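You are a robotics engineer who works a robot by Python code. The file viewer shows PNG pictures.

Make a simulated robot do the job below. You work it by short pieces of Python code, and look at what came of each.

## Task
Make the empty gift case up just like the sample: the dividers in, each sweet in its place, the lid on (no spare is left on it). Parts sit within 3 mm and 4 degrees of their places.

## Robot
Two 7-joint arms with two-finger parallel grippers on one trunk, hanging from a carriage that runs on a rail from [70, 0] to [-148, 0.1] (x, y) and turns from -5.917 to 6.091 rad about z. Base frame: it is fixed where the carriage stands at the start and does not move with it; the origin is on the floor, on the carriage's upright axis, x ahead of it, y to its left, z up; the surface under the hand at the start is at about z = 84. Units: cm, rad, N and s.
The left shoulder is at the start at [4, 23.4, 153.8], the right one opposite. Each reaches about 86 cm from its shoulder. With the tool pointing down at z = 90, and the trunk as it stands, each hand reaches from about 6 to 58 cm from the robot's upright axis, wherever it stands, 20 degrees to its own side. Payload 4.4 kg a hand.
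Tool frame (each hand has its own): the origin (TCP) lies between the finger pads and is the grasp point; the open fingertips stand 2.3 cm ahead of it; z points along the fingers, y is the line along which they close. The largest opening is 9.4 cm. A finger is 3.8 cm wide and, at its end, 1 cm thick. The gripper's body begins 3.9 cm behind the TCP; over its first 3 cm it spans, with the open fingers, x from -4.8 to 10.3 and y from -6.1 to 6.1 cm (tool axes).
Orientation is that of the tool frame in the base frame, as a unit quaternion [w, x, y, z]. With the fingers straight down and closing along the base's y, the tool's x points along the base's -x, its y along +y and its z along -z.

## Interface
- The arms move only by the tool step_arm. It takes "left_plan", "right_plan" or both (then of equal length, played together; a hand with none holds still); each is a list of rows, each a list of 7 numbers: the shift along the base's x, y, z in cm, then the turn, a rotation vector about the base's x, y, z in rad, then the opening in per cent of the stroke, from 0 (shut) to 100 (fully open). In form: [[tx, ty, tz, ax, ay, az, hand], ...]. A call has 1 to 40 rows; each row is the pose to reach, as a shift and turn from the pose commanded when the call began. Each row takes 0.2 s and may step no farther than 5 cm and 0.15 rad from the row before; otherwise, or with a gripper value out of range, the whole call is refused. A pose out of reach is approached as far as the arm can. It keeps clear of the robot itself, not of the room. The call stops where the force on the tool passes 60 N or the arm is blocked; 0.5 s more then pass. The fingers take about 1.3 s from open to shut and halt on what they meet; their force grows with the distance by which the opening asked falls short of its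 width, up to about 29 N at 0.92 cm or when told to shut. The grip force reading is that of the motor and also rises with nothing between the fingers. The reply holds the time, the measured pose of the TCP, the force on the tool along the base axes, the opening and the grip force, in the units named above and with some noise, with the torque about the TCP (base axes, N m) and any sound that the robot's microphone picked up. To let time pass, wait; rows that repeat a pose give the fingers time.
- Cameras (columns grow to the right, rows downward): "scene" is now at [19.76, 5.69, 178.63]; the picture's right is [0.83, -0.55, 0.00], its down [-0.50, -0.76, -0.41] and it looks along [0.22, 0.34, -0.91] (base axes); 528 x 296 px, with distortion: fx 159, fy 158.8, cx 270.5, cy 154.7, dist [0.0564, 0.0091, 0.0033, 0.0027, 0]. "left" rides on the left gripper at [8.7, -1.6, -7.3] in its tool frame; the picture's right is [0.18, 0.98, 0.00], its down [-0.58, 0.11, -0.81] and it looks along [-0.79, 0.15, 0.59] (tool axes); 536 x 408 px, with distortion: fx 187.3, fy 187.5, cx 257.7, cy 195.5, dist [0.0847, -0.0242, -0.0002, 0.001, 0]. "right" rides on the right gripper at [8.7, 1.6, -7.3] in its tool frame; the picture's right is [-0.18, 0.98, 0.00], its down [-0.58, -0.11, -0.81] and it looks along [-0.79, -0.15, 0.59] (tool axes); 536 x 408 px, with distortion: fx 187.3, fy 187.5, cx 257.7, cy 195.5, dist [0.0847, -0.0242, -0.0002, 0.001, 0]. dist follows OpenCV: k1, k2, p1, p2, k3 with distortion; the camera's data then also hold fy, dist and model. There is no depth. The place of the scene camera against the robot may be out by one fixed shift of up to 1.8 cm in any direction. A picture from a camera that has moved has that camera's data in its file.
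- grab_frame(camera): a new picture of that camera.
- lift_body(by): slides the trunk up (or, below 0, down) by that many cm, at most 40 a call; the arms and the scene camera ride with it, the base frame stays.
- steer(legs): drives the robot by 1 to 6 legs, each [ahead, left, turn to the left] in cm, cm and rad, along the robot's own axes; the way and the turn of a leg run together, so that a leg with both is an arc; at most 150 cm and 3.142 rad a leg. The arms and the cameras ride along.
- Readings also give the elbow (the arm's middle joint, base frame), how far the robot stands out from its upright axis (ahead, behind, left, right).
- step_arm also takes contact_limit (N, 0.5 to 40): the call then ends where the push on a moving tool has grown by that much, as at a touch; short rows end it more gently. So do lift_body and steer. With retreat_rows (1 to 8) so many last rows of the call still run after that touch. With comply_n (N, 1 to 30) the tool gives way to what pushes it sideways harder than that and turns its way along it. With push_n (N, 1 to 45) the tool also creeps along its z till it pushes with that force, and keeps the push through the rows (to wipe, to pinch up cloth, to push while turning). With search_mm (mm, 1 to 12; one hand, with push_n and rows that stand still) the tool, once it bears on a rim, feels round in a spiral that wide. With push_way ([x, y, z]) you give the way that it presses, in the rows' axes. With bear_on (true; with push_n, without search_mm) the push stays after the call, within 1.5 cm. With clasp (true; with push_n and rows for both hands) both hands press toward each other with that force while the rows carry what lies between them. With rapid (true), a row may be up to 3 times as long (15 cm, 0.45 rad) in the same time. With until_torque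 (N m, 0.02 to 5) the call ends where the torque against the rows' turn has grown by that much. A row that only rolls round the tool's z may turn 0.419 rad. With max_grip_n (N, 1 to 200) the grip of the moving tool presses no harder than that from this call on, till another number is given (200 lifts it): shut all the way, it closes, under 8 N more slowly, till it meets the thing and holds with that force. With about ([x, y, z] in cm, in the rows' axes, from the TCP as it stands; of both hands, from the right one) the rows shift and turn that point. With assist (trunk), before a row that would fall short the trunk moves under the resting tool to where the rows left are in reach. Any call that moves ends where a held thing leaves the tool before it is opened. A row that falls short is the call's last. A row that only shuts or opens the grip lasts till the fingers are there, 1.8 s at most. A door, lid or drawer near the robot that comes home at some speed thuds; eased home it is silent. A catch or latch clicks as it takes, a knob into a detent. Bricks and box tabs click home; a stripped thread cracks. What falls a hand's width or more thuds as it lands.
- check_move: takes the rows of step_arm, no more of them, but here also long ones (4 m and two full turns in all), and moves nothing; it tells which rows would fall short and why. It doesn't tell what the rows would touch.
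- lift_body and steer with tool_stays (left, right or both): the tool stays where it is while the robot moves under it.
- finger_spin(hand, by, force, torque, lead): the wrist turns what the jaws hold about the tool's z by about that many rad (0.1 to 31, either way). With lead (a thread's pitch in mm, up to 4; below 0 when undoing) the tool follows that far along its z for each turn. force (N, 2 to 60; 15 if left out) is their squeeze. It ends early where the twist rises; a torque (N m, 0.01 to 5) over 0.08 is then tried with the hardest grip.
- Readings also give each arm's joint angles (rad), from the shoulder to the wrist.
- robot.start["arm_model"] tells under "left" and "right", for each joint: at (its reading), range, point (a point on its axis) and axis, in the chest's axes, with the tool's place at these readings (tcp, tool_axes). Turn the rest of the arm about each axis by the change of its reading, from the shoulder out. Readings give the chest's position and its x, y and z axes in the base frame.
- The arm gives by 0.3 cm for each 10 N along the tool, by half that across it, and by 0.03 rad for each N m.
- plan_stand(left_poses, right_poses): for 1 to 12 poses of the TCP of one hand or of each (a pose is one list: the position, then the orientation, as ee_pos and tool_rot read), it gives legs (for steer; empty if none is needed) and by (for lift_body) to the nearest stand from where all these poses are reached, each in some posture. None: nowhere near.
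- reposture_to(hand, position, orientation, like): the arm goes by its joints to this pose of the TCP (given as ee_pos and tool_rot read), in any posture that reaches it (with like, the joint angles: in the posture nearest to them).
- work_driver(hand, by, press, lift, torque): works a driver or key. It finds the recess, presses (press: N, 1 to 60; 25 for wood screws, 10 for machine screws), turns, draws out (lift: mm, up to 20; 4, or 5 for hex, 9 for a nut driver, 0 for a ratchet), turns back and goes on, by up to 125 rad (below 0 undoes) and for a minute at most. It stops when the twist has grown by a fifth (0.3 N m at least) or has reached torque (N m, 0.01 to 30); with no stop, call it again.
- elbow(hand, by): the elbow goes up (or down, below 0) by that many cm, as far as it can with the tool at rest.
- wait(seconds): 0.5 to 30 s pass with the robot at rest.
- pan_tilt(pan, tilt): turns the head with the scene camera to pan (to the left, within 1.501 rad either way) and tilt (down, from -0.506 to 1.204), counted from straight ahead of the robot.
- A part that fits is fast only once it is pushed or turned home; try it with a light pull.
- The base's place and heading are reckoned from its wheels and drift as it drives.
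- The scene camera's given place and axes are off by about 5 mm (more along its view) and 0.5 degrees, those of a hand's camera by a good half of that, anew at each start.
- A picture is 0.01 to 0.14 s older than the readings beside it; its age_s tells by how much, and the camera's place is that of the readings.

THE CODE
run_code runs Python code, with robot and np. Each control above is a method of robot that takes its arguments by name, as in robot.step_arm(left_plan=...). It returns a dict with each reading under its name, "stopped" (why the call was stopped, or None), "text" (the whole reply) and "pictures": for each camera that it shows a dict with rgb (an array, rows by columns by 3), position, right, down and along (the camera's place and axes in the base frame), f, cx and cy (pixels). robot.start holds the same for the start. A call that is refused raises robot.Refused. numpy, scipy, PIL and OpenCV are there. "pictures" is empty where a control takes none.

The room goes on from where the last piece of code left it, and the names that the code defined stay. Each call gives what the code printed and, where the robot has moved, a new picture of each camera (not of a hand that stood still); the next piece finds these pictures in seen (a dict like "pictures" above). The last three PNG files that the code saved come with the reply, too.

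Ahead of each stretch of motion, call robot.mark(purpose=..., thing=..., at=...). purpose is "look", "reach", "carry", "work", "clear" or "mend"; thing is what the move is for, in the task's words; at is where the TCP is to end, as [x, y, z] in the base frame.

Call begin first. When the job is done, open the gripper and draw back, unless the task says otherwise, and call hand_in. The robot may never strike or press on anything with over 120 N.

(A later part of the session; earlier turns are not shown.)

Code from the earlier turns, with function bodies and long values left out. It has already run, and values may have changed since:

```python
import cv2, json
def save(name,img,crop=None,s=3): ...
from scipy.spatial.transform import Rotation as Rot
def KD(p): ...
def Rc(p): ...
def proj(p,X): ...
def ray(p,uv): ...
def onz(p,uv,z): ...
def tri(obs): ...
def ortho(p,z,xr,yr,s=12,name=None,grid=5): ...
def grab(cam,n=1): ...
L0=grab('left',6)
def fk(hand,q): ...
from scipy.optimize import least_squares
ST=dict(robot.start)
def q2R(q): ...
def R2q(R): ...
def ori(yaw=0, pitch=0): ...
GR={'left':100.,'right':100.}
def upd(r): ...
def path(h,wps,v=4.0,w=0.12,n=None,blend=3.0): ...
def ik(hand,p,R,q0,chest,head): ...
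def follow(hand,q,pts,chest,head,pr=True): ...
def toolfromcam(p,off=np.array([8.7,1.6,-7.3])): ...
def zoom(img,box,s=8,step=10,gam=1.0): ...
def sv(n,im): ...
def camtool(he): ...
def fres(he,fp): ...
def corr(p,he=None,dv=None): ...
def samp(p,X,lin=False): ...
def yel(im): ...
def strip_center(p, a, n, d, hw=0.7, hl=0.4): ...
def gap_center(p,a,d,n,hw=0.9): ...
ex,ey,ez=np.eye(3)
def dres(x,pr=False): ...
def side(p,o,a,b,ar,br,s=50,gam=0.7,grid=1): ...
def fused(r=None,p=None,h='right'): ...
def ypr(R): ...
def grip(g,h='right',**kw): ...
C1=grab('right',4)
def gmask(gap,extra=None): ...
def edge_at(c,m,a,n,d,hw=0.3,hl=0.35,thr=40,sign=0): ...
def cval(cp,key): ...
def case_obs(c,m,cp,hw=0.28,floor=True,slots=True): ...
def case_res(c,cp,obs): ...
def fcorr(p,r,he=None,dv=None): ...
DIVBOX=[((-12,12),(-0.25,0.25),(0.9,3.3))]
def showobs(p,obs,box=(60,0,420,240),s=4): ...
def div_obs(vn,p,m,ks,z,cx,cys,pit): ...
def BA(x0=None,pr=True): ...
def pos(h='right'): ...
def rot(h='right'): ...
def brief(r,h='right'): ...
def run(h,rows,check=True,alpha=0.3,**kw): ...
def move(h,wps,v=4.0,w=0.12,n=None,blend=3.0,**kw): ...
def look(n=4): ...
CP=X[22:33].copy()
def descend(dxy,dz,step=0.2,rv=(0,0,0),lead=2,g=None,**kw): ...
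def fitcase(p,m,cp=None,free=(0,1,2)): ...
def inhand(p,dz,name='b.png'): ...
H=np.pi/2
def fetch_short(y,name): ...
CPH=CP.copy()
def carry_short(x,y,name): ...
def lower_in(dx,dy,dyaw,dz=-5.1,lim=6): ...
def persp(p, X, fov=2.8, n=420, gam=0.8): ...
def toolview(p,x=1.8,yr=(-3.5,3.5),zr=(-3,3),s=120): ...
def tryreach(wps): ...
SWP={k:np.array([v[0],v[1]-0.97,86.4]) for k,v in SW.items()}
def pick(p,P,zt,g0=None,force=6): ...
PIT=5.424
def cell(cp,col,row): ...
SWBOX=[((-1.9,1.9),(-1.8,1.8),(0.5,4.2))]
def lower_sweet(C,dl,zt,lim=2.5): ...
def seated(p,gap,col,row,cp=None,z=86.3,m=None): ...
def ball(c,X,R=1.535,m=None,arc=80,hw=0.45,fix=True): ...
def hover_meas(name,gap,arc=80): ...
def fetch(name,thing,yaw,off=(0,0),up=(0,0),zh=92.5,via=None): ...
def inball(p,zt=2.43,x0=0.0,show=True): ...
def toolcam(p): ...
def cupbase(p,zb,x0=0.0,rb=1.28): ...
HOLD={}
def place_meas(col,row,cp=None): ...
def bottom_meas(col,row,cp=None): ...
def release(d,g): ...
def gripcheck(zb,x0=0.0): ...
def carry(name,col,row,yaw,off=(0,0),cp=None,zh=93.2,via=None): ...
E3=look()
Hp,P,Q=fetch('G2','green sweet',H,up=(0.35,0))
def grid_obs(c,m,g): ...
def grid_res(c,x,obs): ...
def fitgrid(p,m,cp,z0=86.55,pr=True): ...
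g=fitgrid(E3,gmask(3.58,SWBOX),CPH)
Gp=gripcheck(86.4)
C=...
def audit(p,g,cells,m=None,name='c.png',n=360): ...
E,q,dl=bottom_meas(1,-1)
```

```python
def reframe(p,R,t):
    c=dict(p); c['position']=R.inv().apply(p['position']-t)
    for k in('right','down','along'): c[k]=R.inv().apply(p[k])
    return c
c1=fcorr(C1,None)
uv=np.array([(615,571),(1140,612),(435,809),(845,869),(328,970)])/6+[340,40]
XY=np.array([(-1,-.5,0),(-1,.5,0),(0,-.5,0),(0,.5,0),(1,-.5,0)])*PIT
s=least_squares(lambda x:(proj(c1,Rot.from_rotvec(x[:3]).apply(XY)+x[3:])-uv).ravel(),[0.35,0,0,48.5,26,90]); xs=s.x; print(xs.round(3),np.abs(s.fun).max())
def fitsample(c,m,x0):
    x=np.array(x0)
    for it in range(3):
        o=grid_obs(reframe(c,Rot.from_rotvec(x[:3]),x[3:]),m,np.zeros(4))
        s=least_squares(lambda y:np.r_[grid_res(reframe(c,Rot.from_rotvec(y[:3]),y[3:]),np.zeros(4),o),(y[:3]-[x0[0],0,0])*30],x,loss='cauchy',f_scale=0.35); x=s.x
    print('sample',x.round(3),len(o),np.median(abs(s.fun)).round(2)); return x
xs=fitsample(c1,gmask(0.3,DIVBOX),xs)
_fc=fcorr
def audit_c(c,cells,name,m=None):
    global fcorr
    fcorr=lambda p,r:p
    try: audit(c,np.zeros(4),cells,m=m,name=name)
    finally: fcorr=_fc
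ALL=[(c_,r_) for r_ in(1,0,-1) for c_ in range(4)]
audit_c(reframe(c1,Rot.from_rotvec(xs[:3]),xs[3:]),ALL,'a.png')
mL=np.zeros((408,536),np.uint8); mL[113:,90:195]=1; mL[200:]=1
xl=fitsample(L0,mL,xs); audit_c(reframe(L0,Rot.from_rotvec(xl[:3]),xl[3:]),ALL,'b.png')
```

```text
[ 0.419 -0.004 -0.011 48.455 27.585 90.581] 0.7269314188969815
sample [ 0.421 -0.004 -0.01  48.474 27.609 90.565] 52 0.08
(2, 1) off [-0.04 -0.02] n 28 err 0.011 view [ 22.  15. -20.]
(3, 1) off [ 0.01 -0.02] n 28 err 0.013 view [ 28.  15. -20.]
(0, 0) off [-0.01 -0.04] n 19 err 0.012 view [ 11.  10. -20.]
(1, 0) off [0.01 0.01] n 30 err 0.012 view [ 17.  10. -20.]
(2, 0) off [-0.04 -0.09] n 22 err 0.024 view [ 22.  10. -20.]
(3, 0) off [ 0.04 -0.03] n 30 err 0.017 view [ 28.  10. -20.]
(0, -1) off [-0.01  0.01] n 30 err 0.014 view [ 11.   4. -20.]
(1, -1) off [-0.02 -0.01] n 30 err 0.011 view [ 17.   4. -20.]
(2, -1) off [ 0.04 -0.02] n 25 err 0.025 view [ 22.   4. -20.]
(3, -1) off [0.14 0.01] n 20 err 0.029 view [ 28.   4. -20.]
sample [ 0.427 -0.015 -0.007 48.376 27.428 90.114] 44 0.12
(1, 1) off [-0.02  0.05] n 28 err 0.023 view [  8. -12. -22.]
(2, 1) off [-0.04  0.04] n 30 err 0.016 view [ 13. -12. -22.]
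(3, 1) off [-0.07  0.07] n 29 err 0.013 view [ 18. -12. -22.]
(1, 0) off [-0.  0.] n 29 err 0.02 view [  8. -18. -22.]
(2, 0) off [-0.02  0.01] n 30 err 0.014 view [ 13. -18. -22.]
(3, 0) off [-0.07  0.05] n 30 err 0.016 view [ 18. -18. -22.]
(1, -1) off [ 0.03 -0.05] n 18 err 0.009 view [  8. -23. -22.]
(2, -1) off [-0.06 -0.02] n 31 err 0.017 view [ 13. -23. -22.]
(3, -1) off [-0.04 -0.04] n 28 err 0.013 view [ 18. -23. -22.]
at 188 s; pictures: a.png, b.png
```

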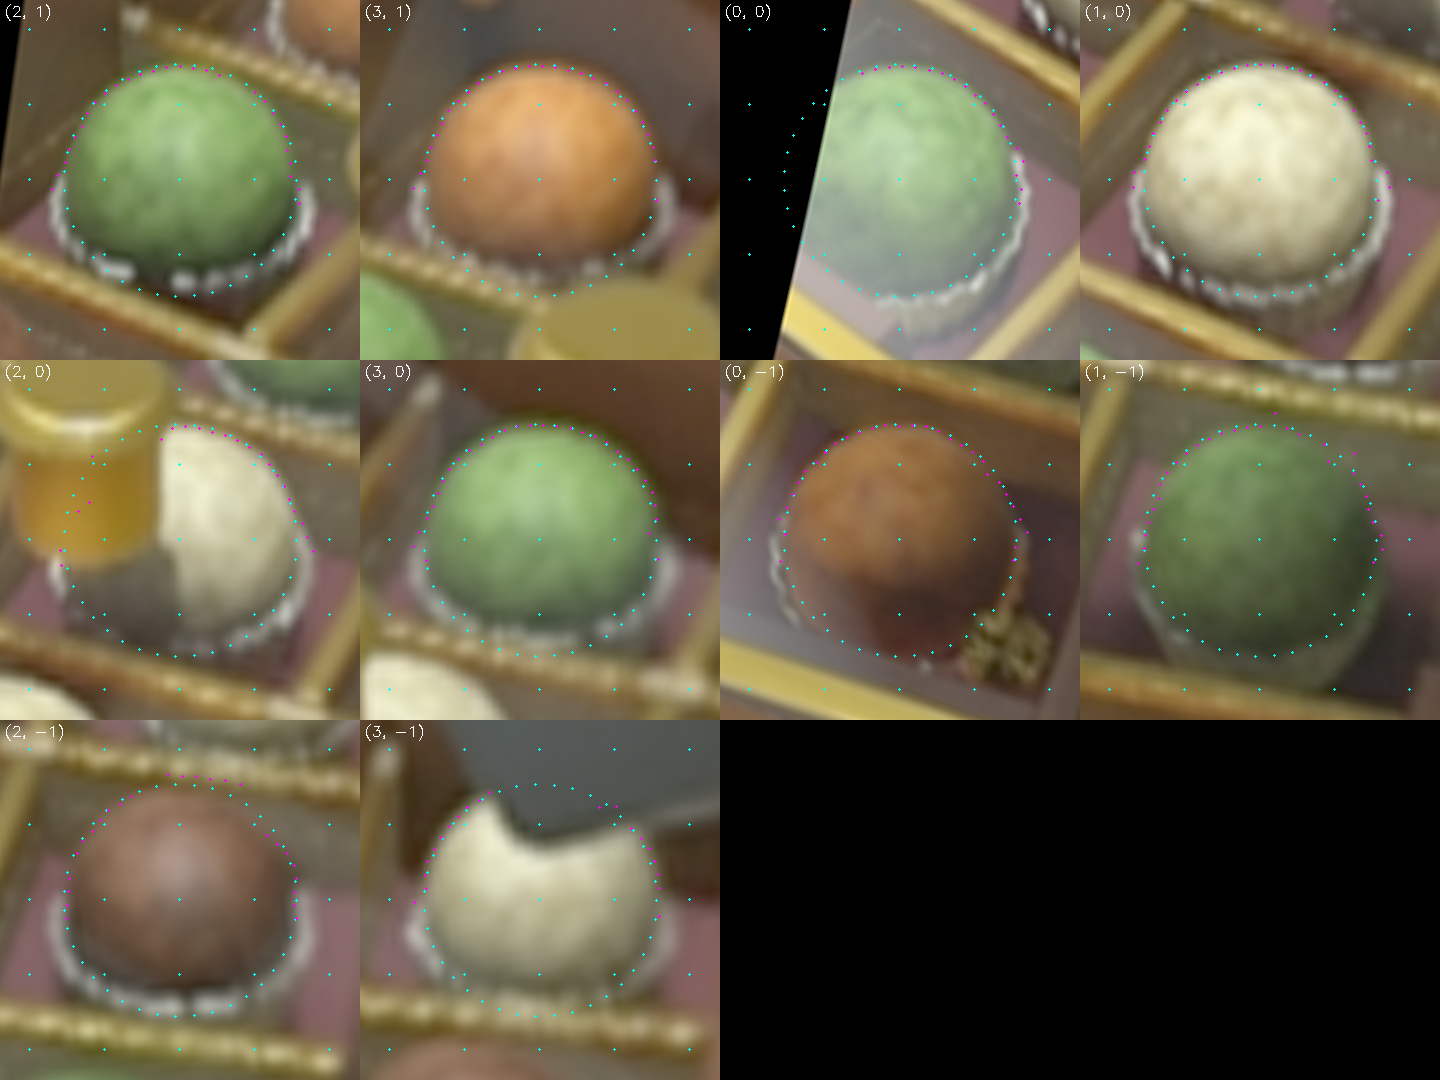

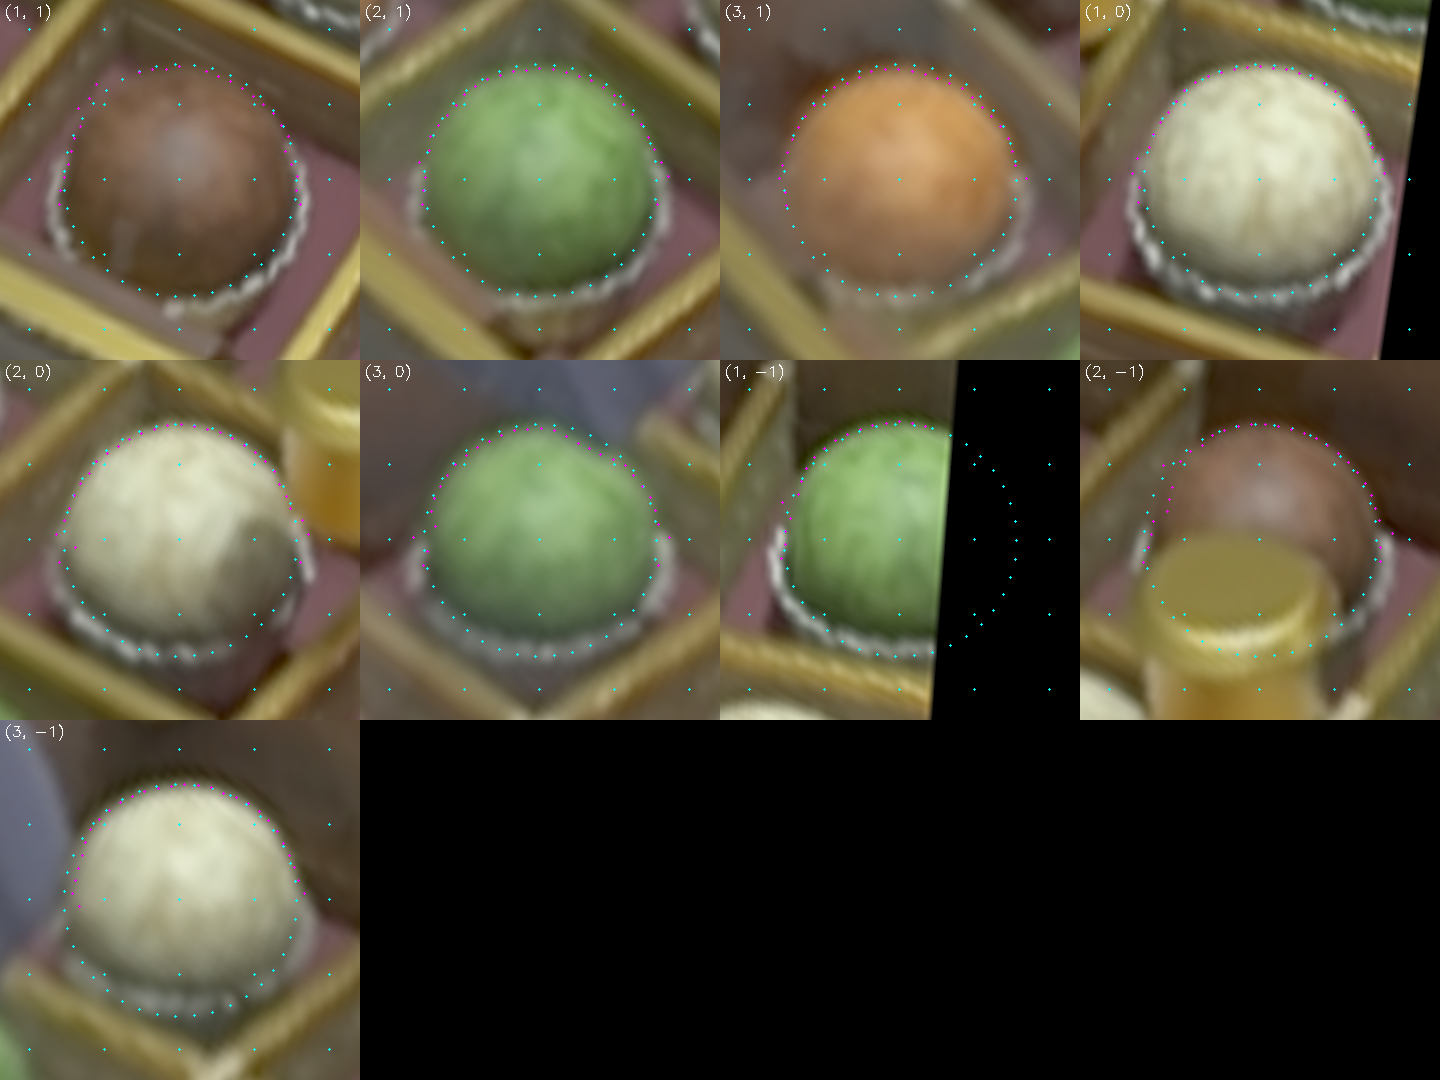

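```python
robot.mark(purpose='clear',thing='green sweet',at=[44.2,0.75,93])
run('right',[[0.0,0.05,-0.05,0,0,0,42.]])
E3=look(); g=fitgrid(E3,gmask(3.95,SWBOX),CPH); print(E3['ft'],g); audit(E3,g,[(0,-1),(1,-1),(3,-1)],name='a.png')
```

```text
t 189.0 stop None pos [44.27  0.77 89.14] ypr [ 1.5721 -0.0032  0.0013] F [-0.1, 0.3, 0.4] M [-0.02, -0.03, 0.01] gap 3.98 gf 0.1 elb [47.55, -16.87, 132.84] q [-0.08  1.24 -1.01  1.67  0.81 -0.64  0.3 ] cz 147.65
grid [46.983  6.255  0.003 86.559] n 12 43 0.18
[44.29107564  0.74842961 89.17233313] [46.98306416  6.25528331  0.00315736 86.55855311]
(0, -1) off [0.21 0.17] n 27 err 0.032 view [ -4.   9. -10.]
(1, -1) off [-0.03  0.02] n 25 err 0.021 view [  2.   9. -10.]
(3, -1) off [0.01 0.01] n 29 err 0.01 view [ 13.   9. -10.]
at 189 s; pictures: scene, right, a.png
```

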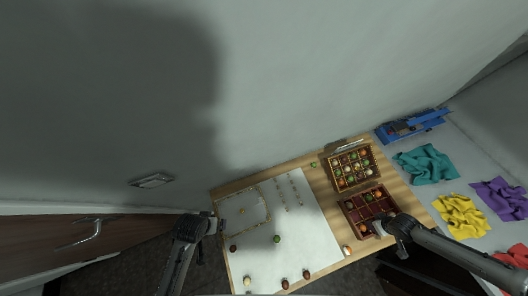

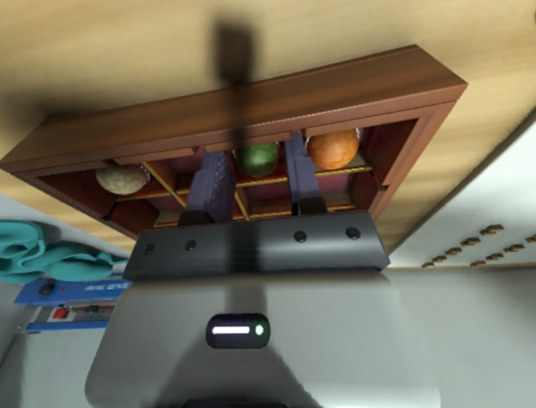

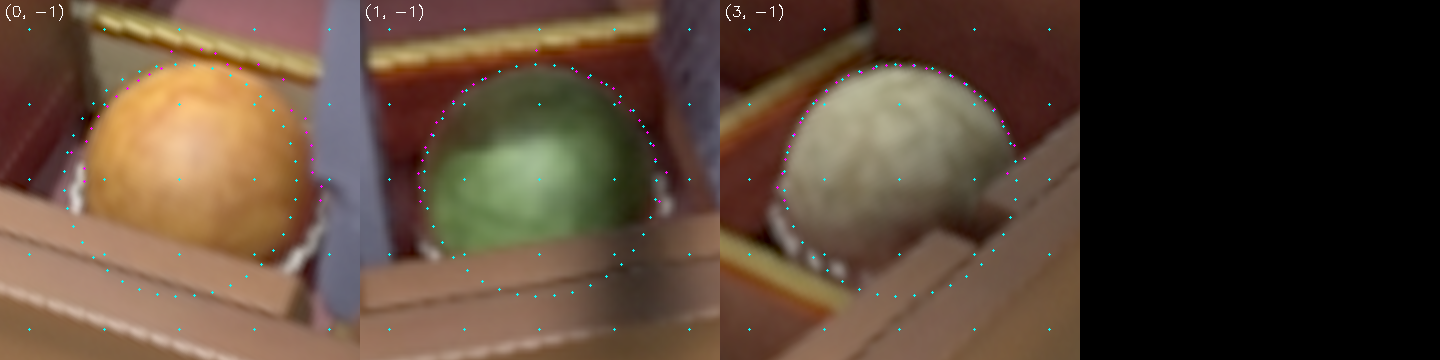

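```python
robot.mark(purpose='mend',thing='orange sweet',at=[44.27,0.77,89.1])
run('right',[[0,0,0,0,0,0,62.]])
E4=look(); g=fitgrid(E4,gmask(5.85,SWBOX),CPH); audit(E4,g,[(0,-1),(1,-1),(3,-1)],name='a.png',m=gmask(5.85))
```

```text
t 189.8 stop None pos [44.2   0.78 89.11] ypr [ 1.5712 -0.0034  0.0028] F [-0.7, 0.1, -0.5] M [0.01, 0.02, 0.03] gap 5.81 gf 0.1 elb [47.55, -16.87, 132.84] q [-0.08  1.23 -1.01  1.67  0.81 -0.64  0.3 ] cz 147.65
grid [46.91   6.219  0.001 86.536] n 9 40 0.35
(0, -1) off [-0.04  0.06] n 15 err 0.021 view [ -4.   9. -10.]
(1, -1) off [-0.    0.03] n 25 err 0.017 view [  2.   9. -10.]
(3, -1) off [0.01 0.02] n 29 err 0.01 view [ 13.   9. -10.]
at 190 s; pictures: scene, right, a.png
```

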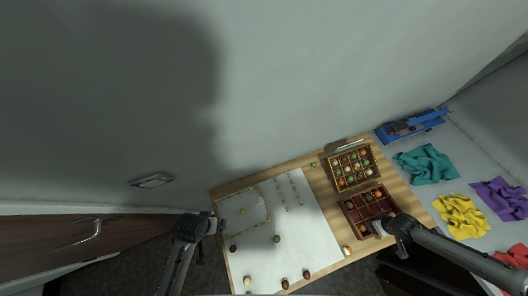

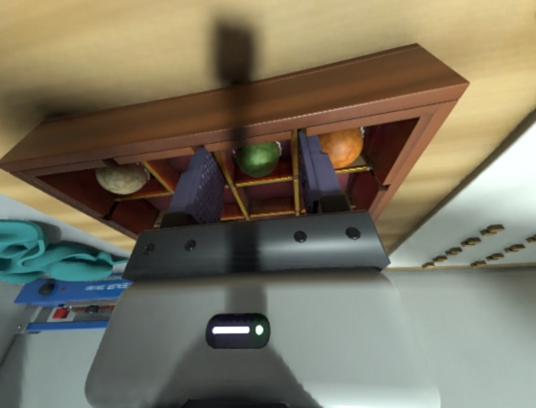

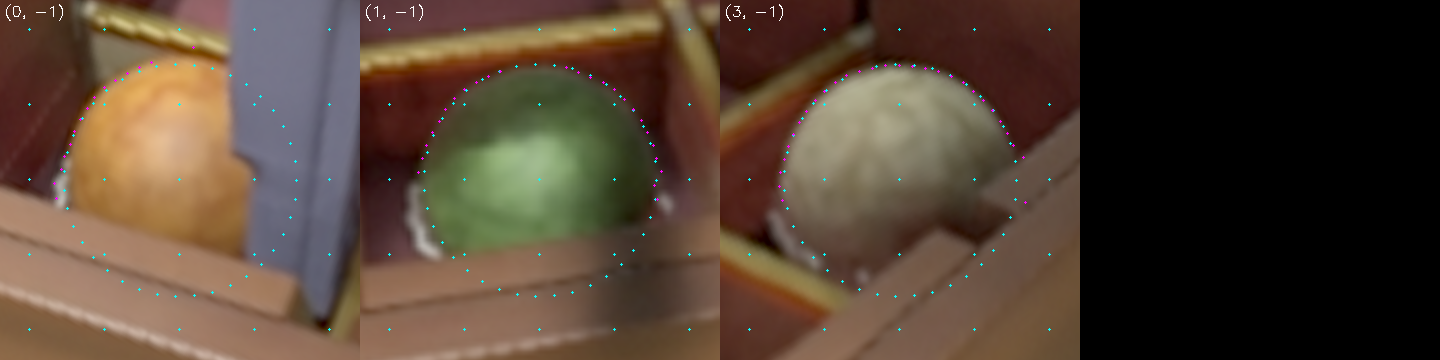

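```python
def fetch(name,thing,yaw,off=(0,0),up=(0,0),zh=92.5,via=None,gopen=52.,g1=None):
    p=pos(); t=SWP[name][:2]-Rot.from_rotvec([0,0,yaw]).apply([off[0],off[1],0])[:2]; y0=ypr(rot())[0]
    robot.mark(purpose='reach',thing=thing,at=[float(t[0]),float(t[1]),88.6])
    d=t-p[:2]; L=np.linalg.norm(d); d/=L; k=min(4,L/3); g0=GR['right'] if g1 is None else g1
    w=[((p[0]+up[0],p[1]+up[1],93.0),ori(y0)),((*(p[:2]+d*k),94.5),ori(y0+(yaw-y0)*0.1))]+(via or [])+[((*(t-d*k),94.3),ori(yaw)),((t[0],t[1],zh),ori(yaw))]
    rows=path('right',w,v=3.4,blend=1.8)
    for i,r_ in enumerate(rows): r_[6]=float(g0 if i<4 else gopen)
    run('right',rows)
    return hover_meas(name,gopen*0.094)
Hp,P,Q=fetch('B1','brown sweet',H,up=(0.4,0),g1=52.)
```

```text
t 193.2 stop None pos [ 6.28 -6.48 92.5 ] ypr [1.5702 0.0002 0.0004] F [-0.1, 0.1, 0.0] M [0.02, -0.02, 0.0] gap 4.85 gf 0.1 elb [32.34, -23.36, 119.84] q [-0.42  0.72 -1.21  2.12 -0.18 -1.32  0.97] cz 147.62
B1 on plane [ 6.21 -6.27 86.4 ] by size [ 6.23 -6.2  86.32] n 31 err 0.005 tcp [ 6.33 -6.46 92.48]
at 193 s; pictures: scene, right, a.png
```

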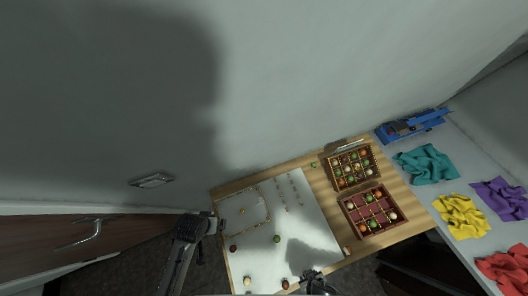

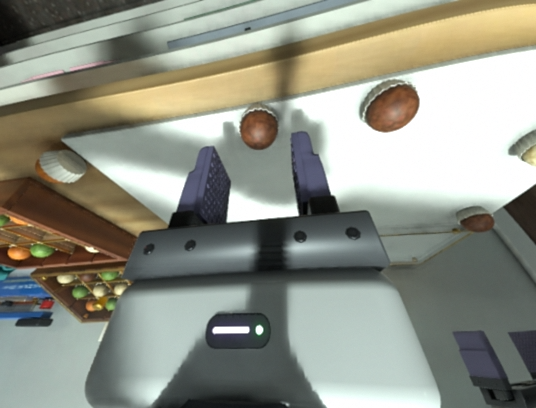

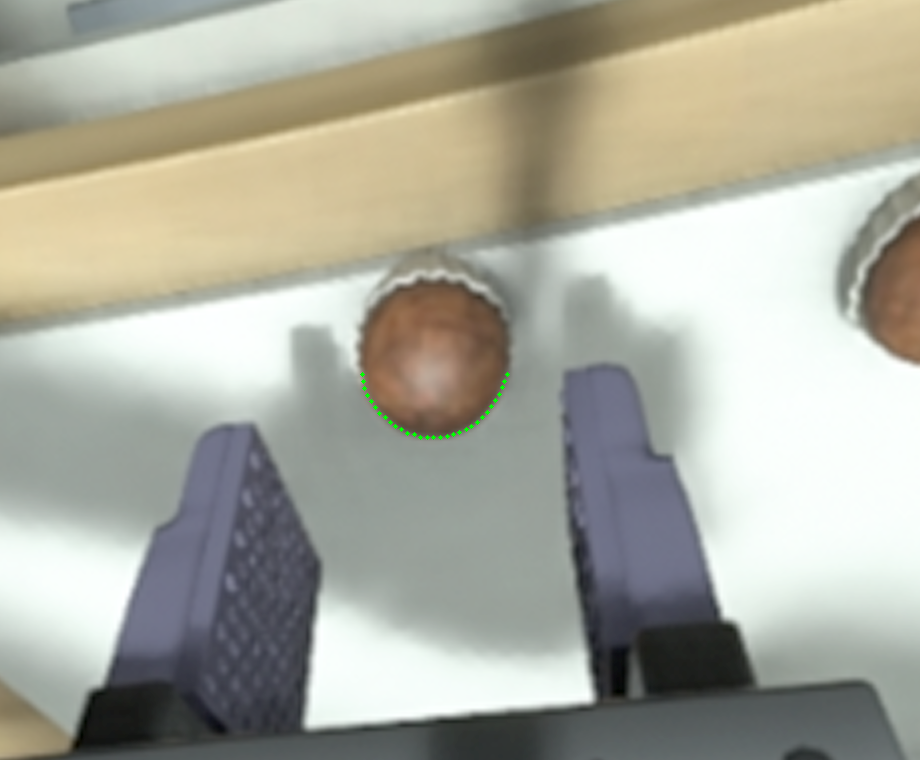

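```python
DONE=[(2,1),(3,-1),(3,1),(0,1),(0,-1),(1,-1)]
def take_and_lower(Hp,P,thing,col,row,yaw,zb=86.4,cp=None,x0=0.0,via=None):
    global Gp,C,q,dl,E
    pick(Hp,P,zb+2.2,force=7); Gp=gripcheck(zb,x0)
    if not 3.12<ST['right_finger_gap']<3.45: print('GRIP?'); return
    C,q,dl=carry(thing,col,row,yaw,off=(HOLD['x'],0),cp=cp,via=via)
    audit(C,q,DONE,m=gmask(3.3,SWBOX))
    if np.abs(dl).max()>0.6: print('OFF?'); return
    lower_sweet(C,dl,89.1); E,q,dl=bottom_meas(col,row,cp)
CPH[:3]=[46.96,6.22,0.0]
take_and_lower(Hp,P,'brown sweet',2,-1,H)
```

```text
t 196.2 stop None pos [ 6.33 -6.29 88.57] ypr [ 1.5695  0.0006 -0.0002] F [1.2, 0.1, 0.0] M [0.04, 0.0, -0.02] gap 3.18 gf 7.6 elb [31.04, -22.89, 118.71] q [-0.4   0.68 -1.2   1.98 -0.16 -1.23  0.96] cz 147.62
[ 6.32 -6.29 88.62] [ 1.5698  0.0006 -0.0003]
in hand: on plane [ 0.02 -0.   -2.22] by size [ 0.29 -0.06 -2.44] 30 0.01
cup (0.01, 13, 0.094)
{'x': 0.03570033642749646, 'z': 2.2231161016517547}
t 200.7 stop None pos [49.58  0.63 93.29] ypr [1.5701 0.0017 0.0007] F [-0.3, 0.3, -0.8] M [0.0, -0.02, 0.01] gap 3.17 gf 8.0 elb [49.58, -16.73, 137.35] q [-0.04  1.36 -1.    1.67  1.03 -0.61  0.13] cz 147.66
grid [46.909  6.171  0.    86.541] n 36 62 0.2
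in hand: on plane [ 0.03 -0.01 -2.22] by size [ 0.32 -0.07 -2.45] 29 0.02
cup (0.02, 15, 0.012)
tcp [49.6   0.65 93.37] ball [49.6   0.68 91.14] cell [49.62  0.75] delta [0.03 0.07]
(2, 1) off [ 0.18 -0.02] n 16 err 0.011 view [  2.  20. -15.]
(3, -1) off [0.08 0.01] n 21 err 0.015 view [  7.   9. -15.]
(0, 1) off [0.07 0.11] n 29 err 0.021 view [ -9.  20. -15.]
(0, -1) off [-0.04  0.14] n 29 err 0.01 view [ -9.   9. -15.]
(1, -1) off [-0.04 -0.02] n 31 err 0.021 view [ -4.   9. -15.]
t 203.4 stop None pos [49.64  0.85 89.03] ypr [ 1.5699 -0.0007  0.0006] F [-0.6, -0.8, 0.7] M [0.0, -0.01, 0.0] gap 3.17 gf 8.1 elb [47.99, -16.15, 133.24] q [-0.02  1.24 -1.01  1.52  1.04 -0.59  0.05] cz 147.66
grid [46.926  6.275  0.002 86.511] n 21 43 0.21
cup (0.34, 6, 0.045)
tcp [49.69  0.84 89.03] over divider 2.52 ball [49.68  0.87 86.81] cell [49.65  0.86] delta [-0.03 -0.02]
at 203 s; pictures: scene, right, b.png, c.png, a.png
```

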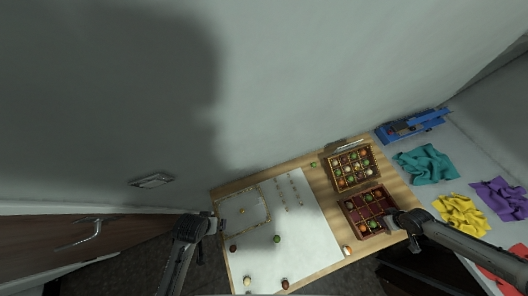

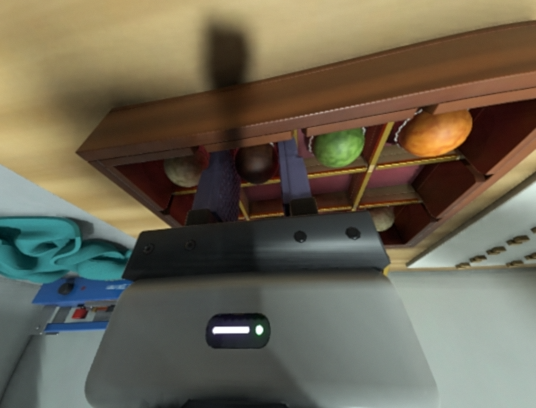

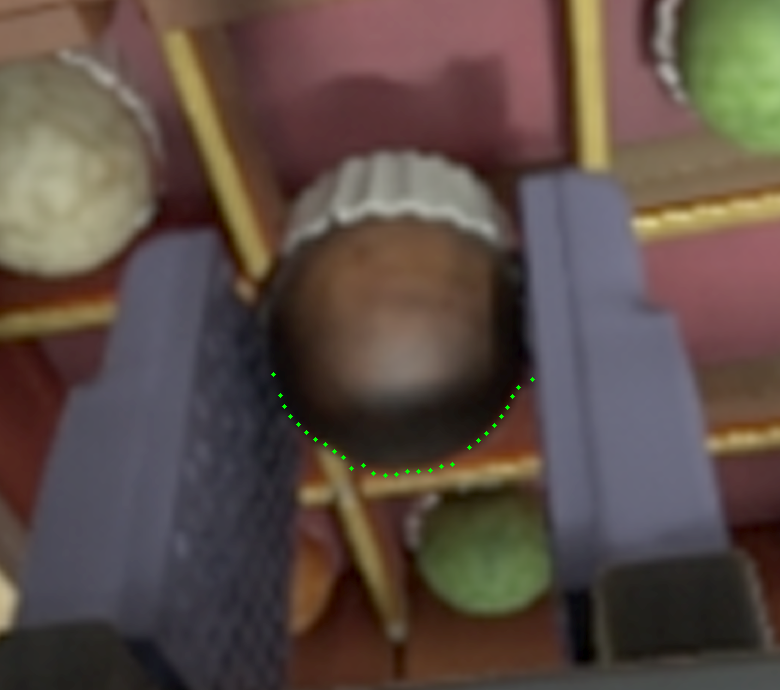

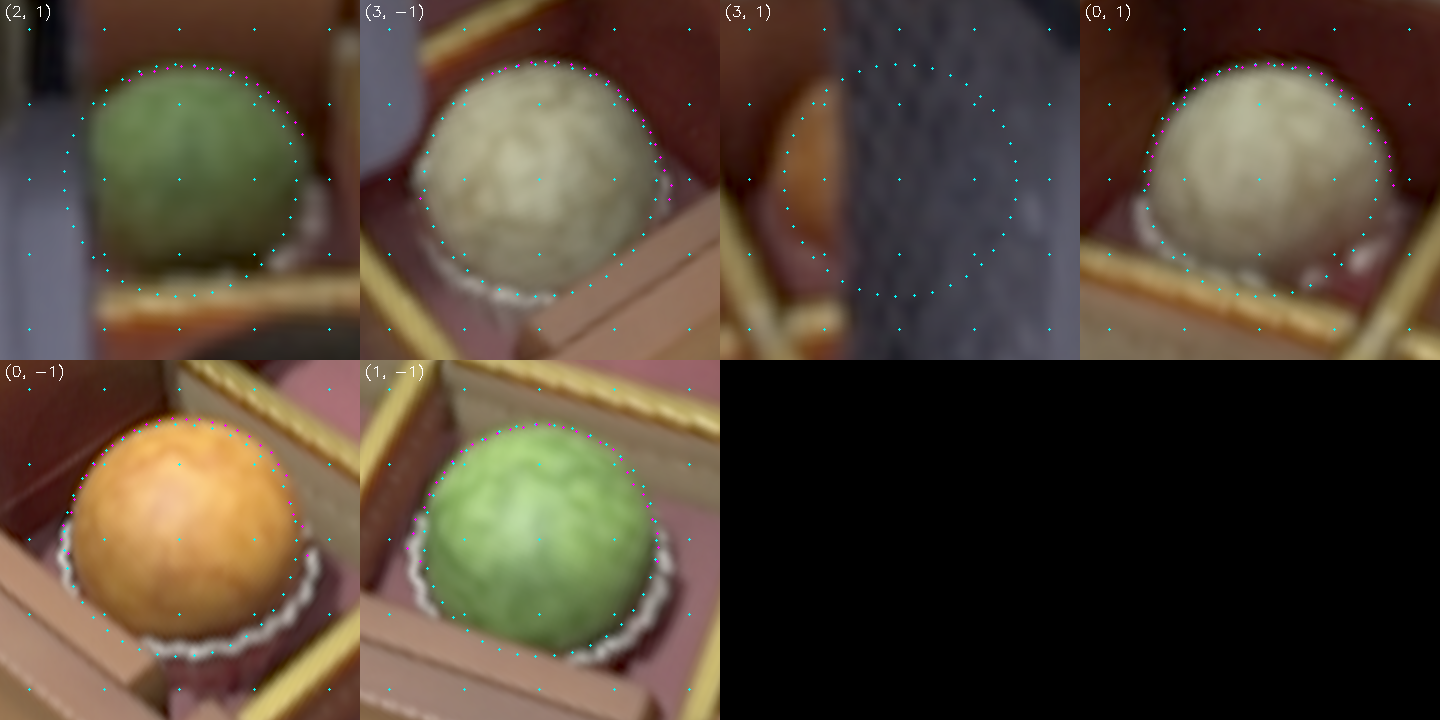

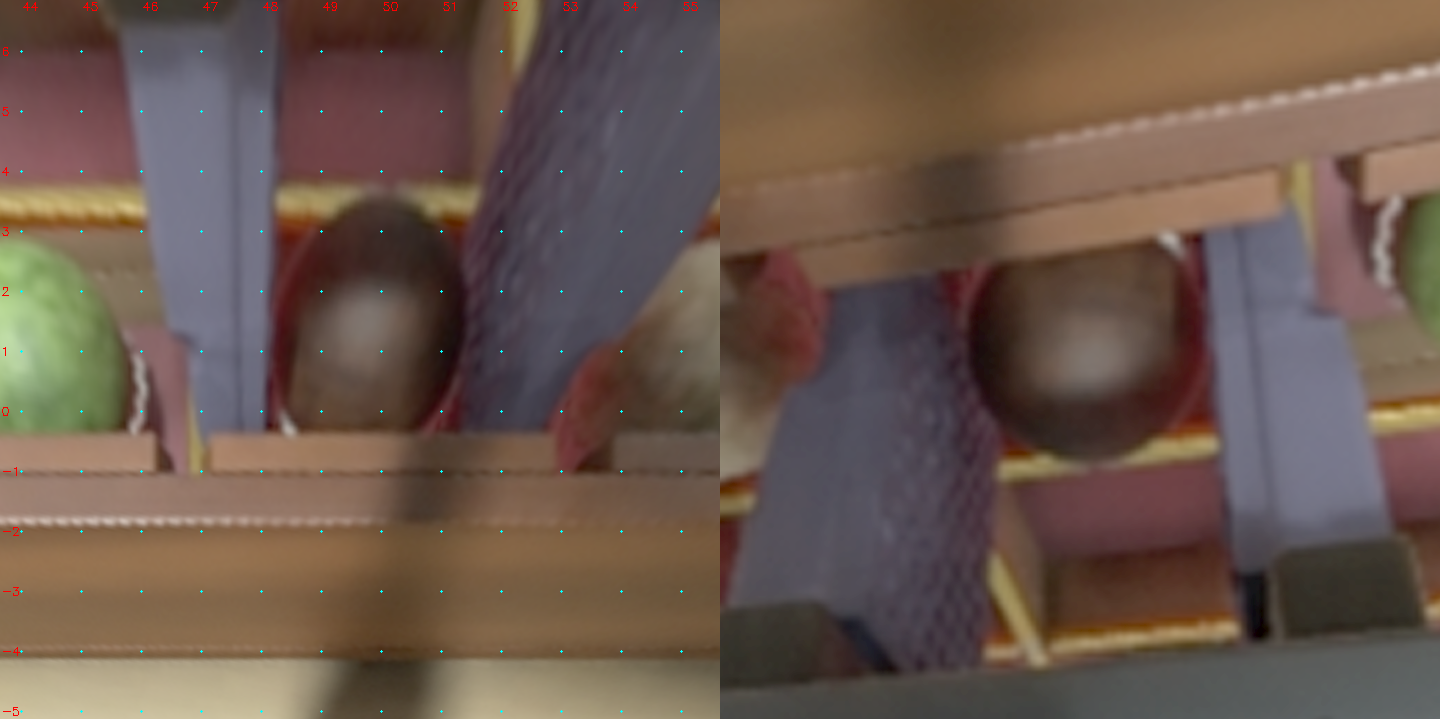

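```python
def let_go(thing,col,row,d=(0,0,0),g=41.,cp=None):
    p=pos(); robot.mark(purpose='clear',thing=thing,at=[float(p[0]),float(p[1]),93])
    if np.linalg.norm(d[:2])>0.07: release(d,g)
    else: run('right',[[0,0,float(d[2]),0,0,0,g]])
    E3=look(); gg=fitgrid(E3,gmask(g*0.094,SWBOX),CPH if cp is None else cp); audit(E3,gg,[(col,row)],name='c.png'); DONE.append((col,row))
let_go('brown sweet',2,-1,(0,0,0.04))
Hp,P,Q=fetch('B2','brown sweet',H)
```

```text
t 204.1 stop None pos [49.66  0.84 89.04] ypr [ 1.5699 -0.0006  0.0006] F [-0.2, -0.8, 0.8] M [-0.01, -0.02, 0.06] gap 3.88 gf 0.0 elb [47.99, -16.15, 133.24] q [-0.02  1.24 -1.01  1.52  1.04 -0.59  0.05] cz 147.66
grid [46.914  6.269  0.002 86.522] n 21 41 0.23
(2, -1) off [0.01 0.11] n 23 err 0.021 view [  2.   9. -10.]
t 208.6 stop None pos [-3.55 -6.16 92.45] ypr [ 1.5699  0.0004 -0.0014] F [-0.5, 0.6, 0.1] M [0.01, 0.03, -0.05] gap 4.89 gf 0.1 elb [23.65, -22.82, 116.02] q [-0.44  0.48 -1.3   2.   -0.3  -1.44  0.99] cz 147.67
B2 on plane [-3.62 -5.98 86.4 ] by size [-3.59 -5.84 86.24] n 31 err 0.005 tcp [-3.51 -6.15 92.45]
at 209 s; pictures: scene, right, c.png, a.png
```

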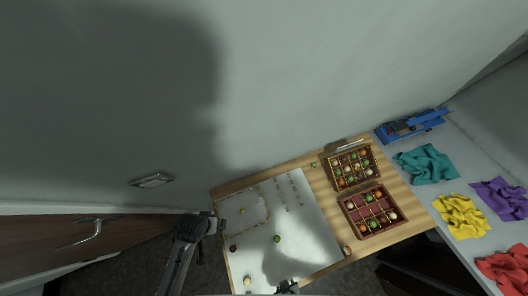

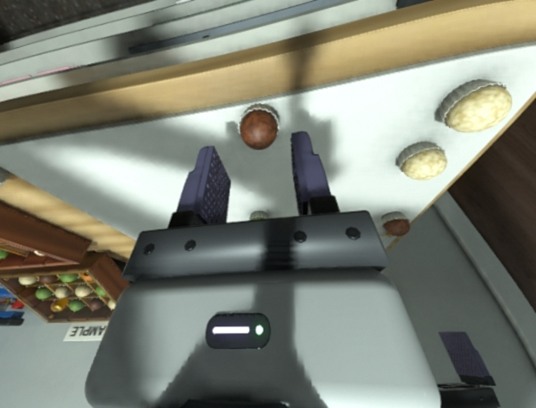

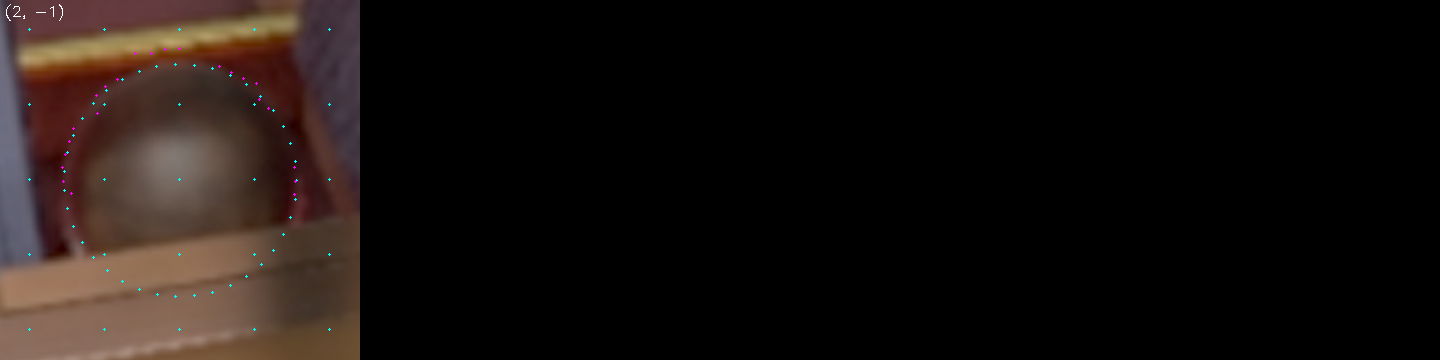

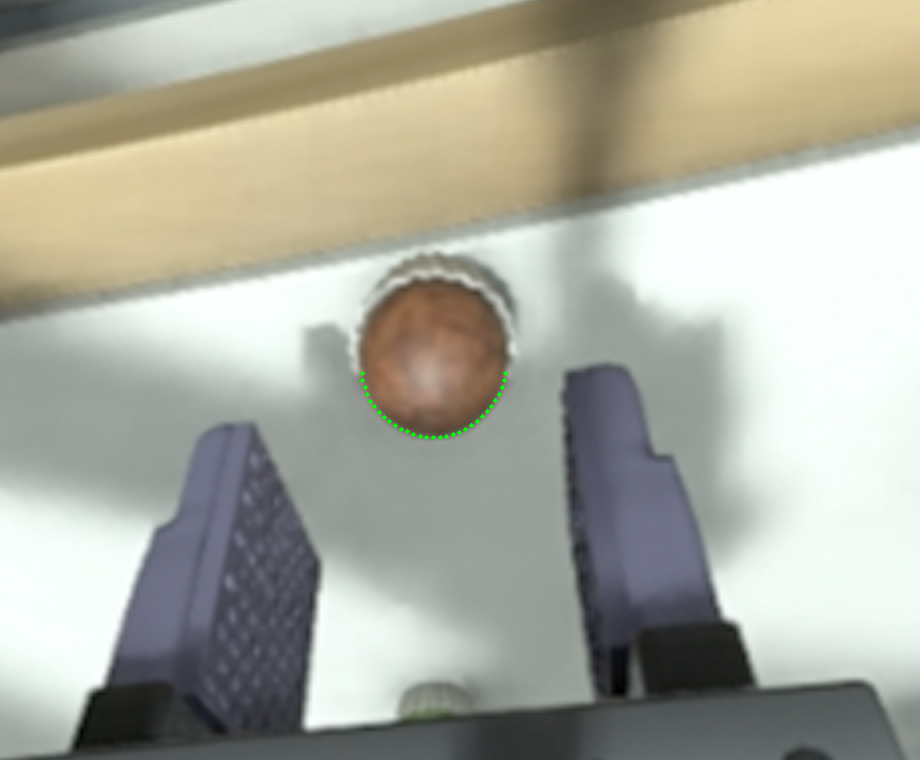

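```python
CPH[:3]=[46.98,6.14,0.0]
take_and_lower(Hp,P,'brown sweet',1,1,H)
```

```text
t 211.6 stop None pos [-3.63 -6.06 88.56] ypr [ 1.5763 -0.0014 -0.0011] F [-0.7, 0.2, 0.5] M [-0.01, -0.02, -0.02] gap 3.29 gf 6.5 elb [22.82, -21.94, 115.04] q [-0.42  0.45 -1.28  1.87 -0.29 -1.34  1.  ] cz 147.67
[-3.61 -6.03 88.59] [ 1.5763 -0.0002 -0.001 ]
in hand: on plane [ 0.05  0.   -2.19] by size [ 0.34 -0.06 -2.42] 30 0.01
cup (0.13, 15, 0.008)
{'x': 0.11159606330473797, 'z': 2.1856666259388504}
t 216.6 stop None pos [44.33 11.46 93.21] ypr [ 1.5755 -0.0027 -0.0005] F [0.9, -0.1, -0.7] M [0.02, -0.02, 0.03] gap 3.29 gf 5.4 elb [47.23, -13.72, 130.38] q [ 0.08  1.14 -0.89  1.71  0.9  -0.94  0.21] cz 147.82
grid [46.949  6.185 -0.    86.515] n 48 35 0.21
in hand: on plane [ 0.   -0.01 -2.19] by size [-0.09  0.01 -2.11] 30 0.007
cup (0.06, 15, 0.013)
tcp [44.31 11.49 93.18] ball [44.31 11.6  90.99] cell [44.24 11.61] delta [-0.07  0.01]
(2, 1) off [ 0.13 -0.08] n 20 err 0.012 view [  7.   9. -14.]
(3, 1) off [-0.07  0.19] n 30 err 0.015 view [ 13.   9. -14.]
(0, 1) off [0.09 0.04] n 31 err 0.024 view [ -4.   9. -14.]
t 219.1 stop None pos [44.18 11.5  89.15] ypr [ 1.5754 -0.0014  0.0007] F [0.7, -1.0, -0.1] M [0.0, 0.04, 0.03] gap 3.29 gf 5.5 elb [45.9, -12.74, 127.36] q [ 0.09  1.05 -0.91  1.58  0.88 -0.89  0.16] cz 147.82
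grid [46.987  6.175 -0.001 86.538] n 36 32 0.19
cup (0.05, 15, 0.014)
tcp [44.26 11.48 89.16] over divider 2.62 ball [44.26 11.59 86.98] cell [44.28 11.6 ] delta [0.02 0.01]
at 219 s; pictures: scene, right, b.png, c.png, a.png
```

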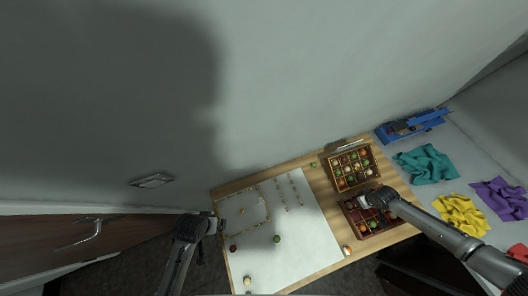

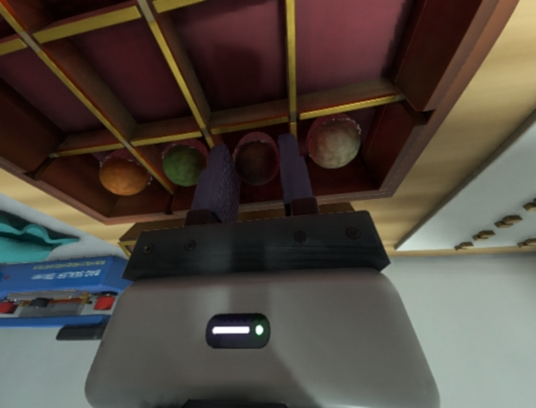

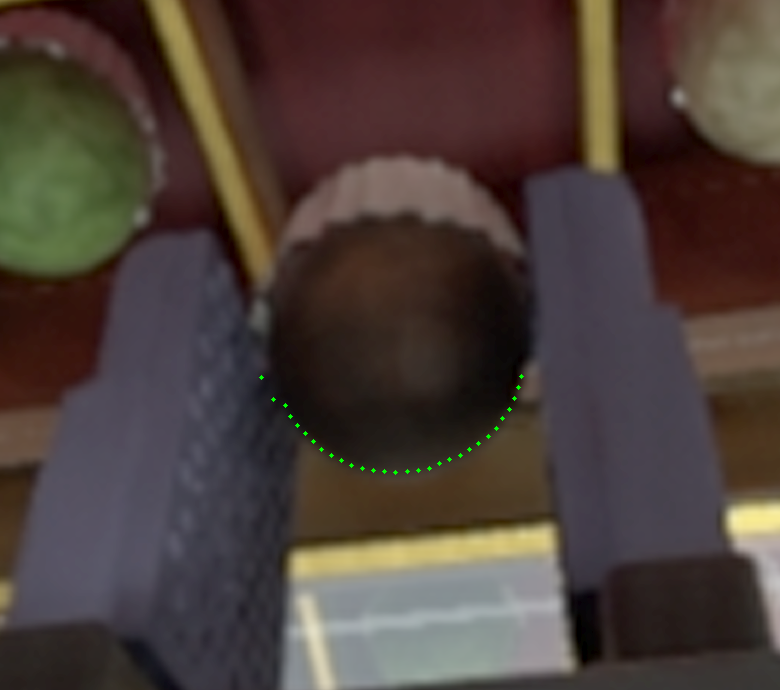

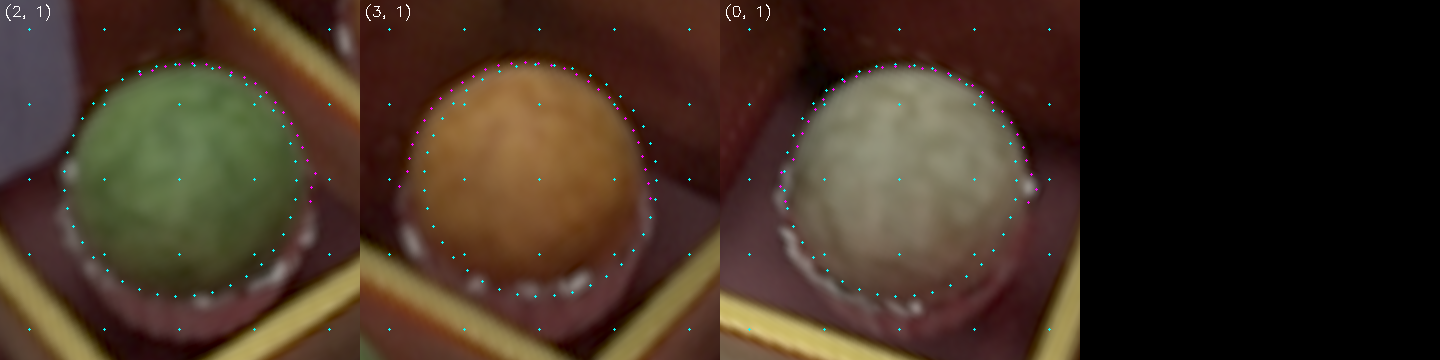

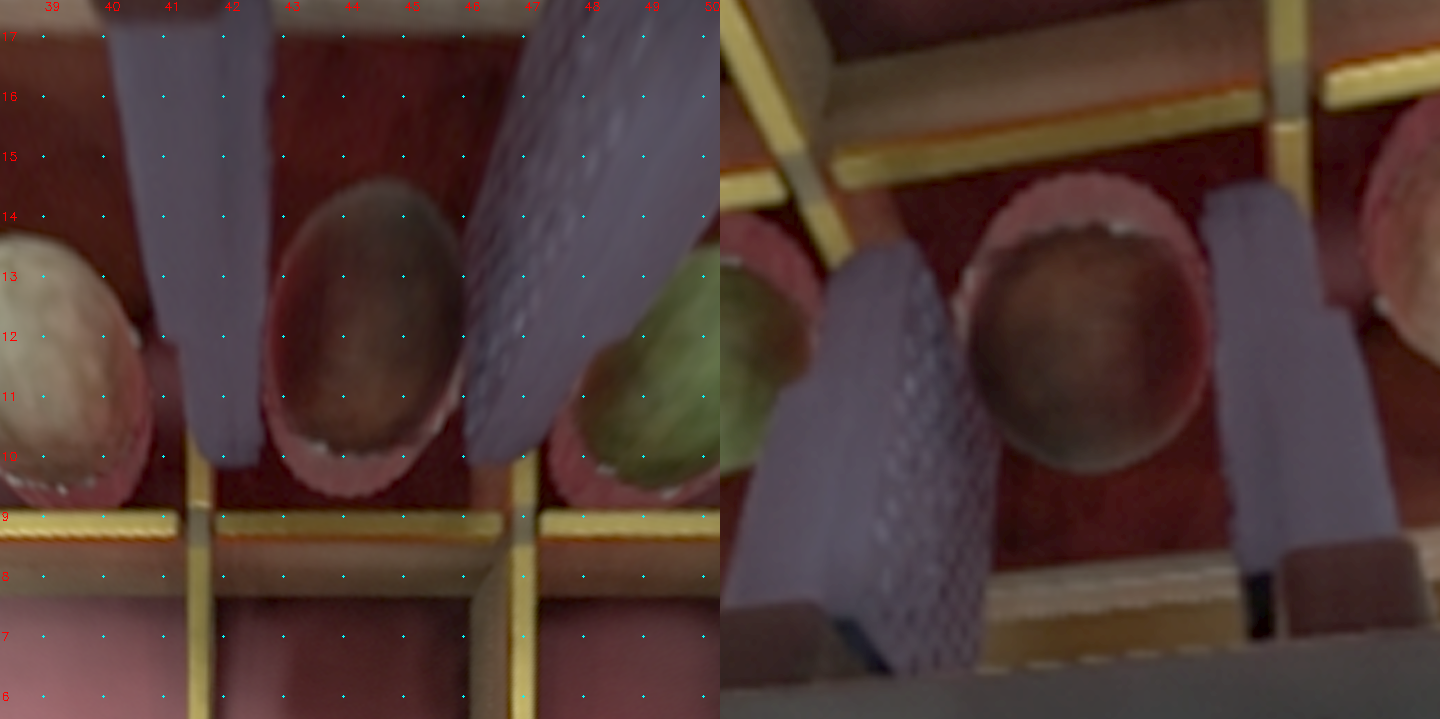

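```python
let_go('brown sweet',1,1,(0,0,-0.08))
Hp,P,Q=fetch('W3','white sweet',H)
```

```text
t 219.9 stop None pos [44.23 11.44 89.03] ypr [ 1.5763 -0.0009  0.0007] F [0.0, 0.0, 0.2] M [-0.02, 0.03, -0.03] gap 3.87 gf 0.1 elb [45.85, -12.89, 127.44] q [ 0.09  1.05 -0.91  1.57  0.88 -0.89  0.16] cz 147.82
grid [46.959  6.134 -0.    86.549] n 37 30 0.2
(1, 1) off [-0.03  0.05] n 31 err 0.022 view [  2.   9. -10.]
t 225.0 stop None pos [-18.79   1.01  92.55] ypr [ 1.5746  0.0057 -0.0007] F [0.1, -1.1, 0.4] M [0.02, -0.03, 0.02] gap 4.91 gf 0.1 elb [10.04, -14.45, 111.58] q [-0.3   0.04 -1.43  1.66 -0.29 -1.57  1.04] cz 147.68
W3 on plane [-18.28   1.08  86.4 ] by size [-18.21   1.37  86.05] n 30 err 0.012 tcp [-18.77   1.01  92.58]
at 225 s; pictures: scene, right, c.png, a.png
```

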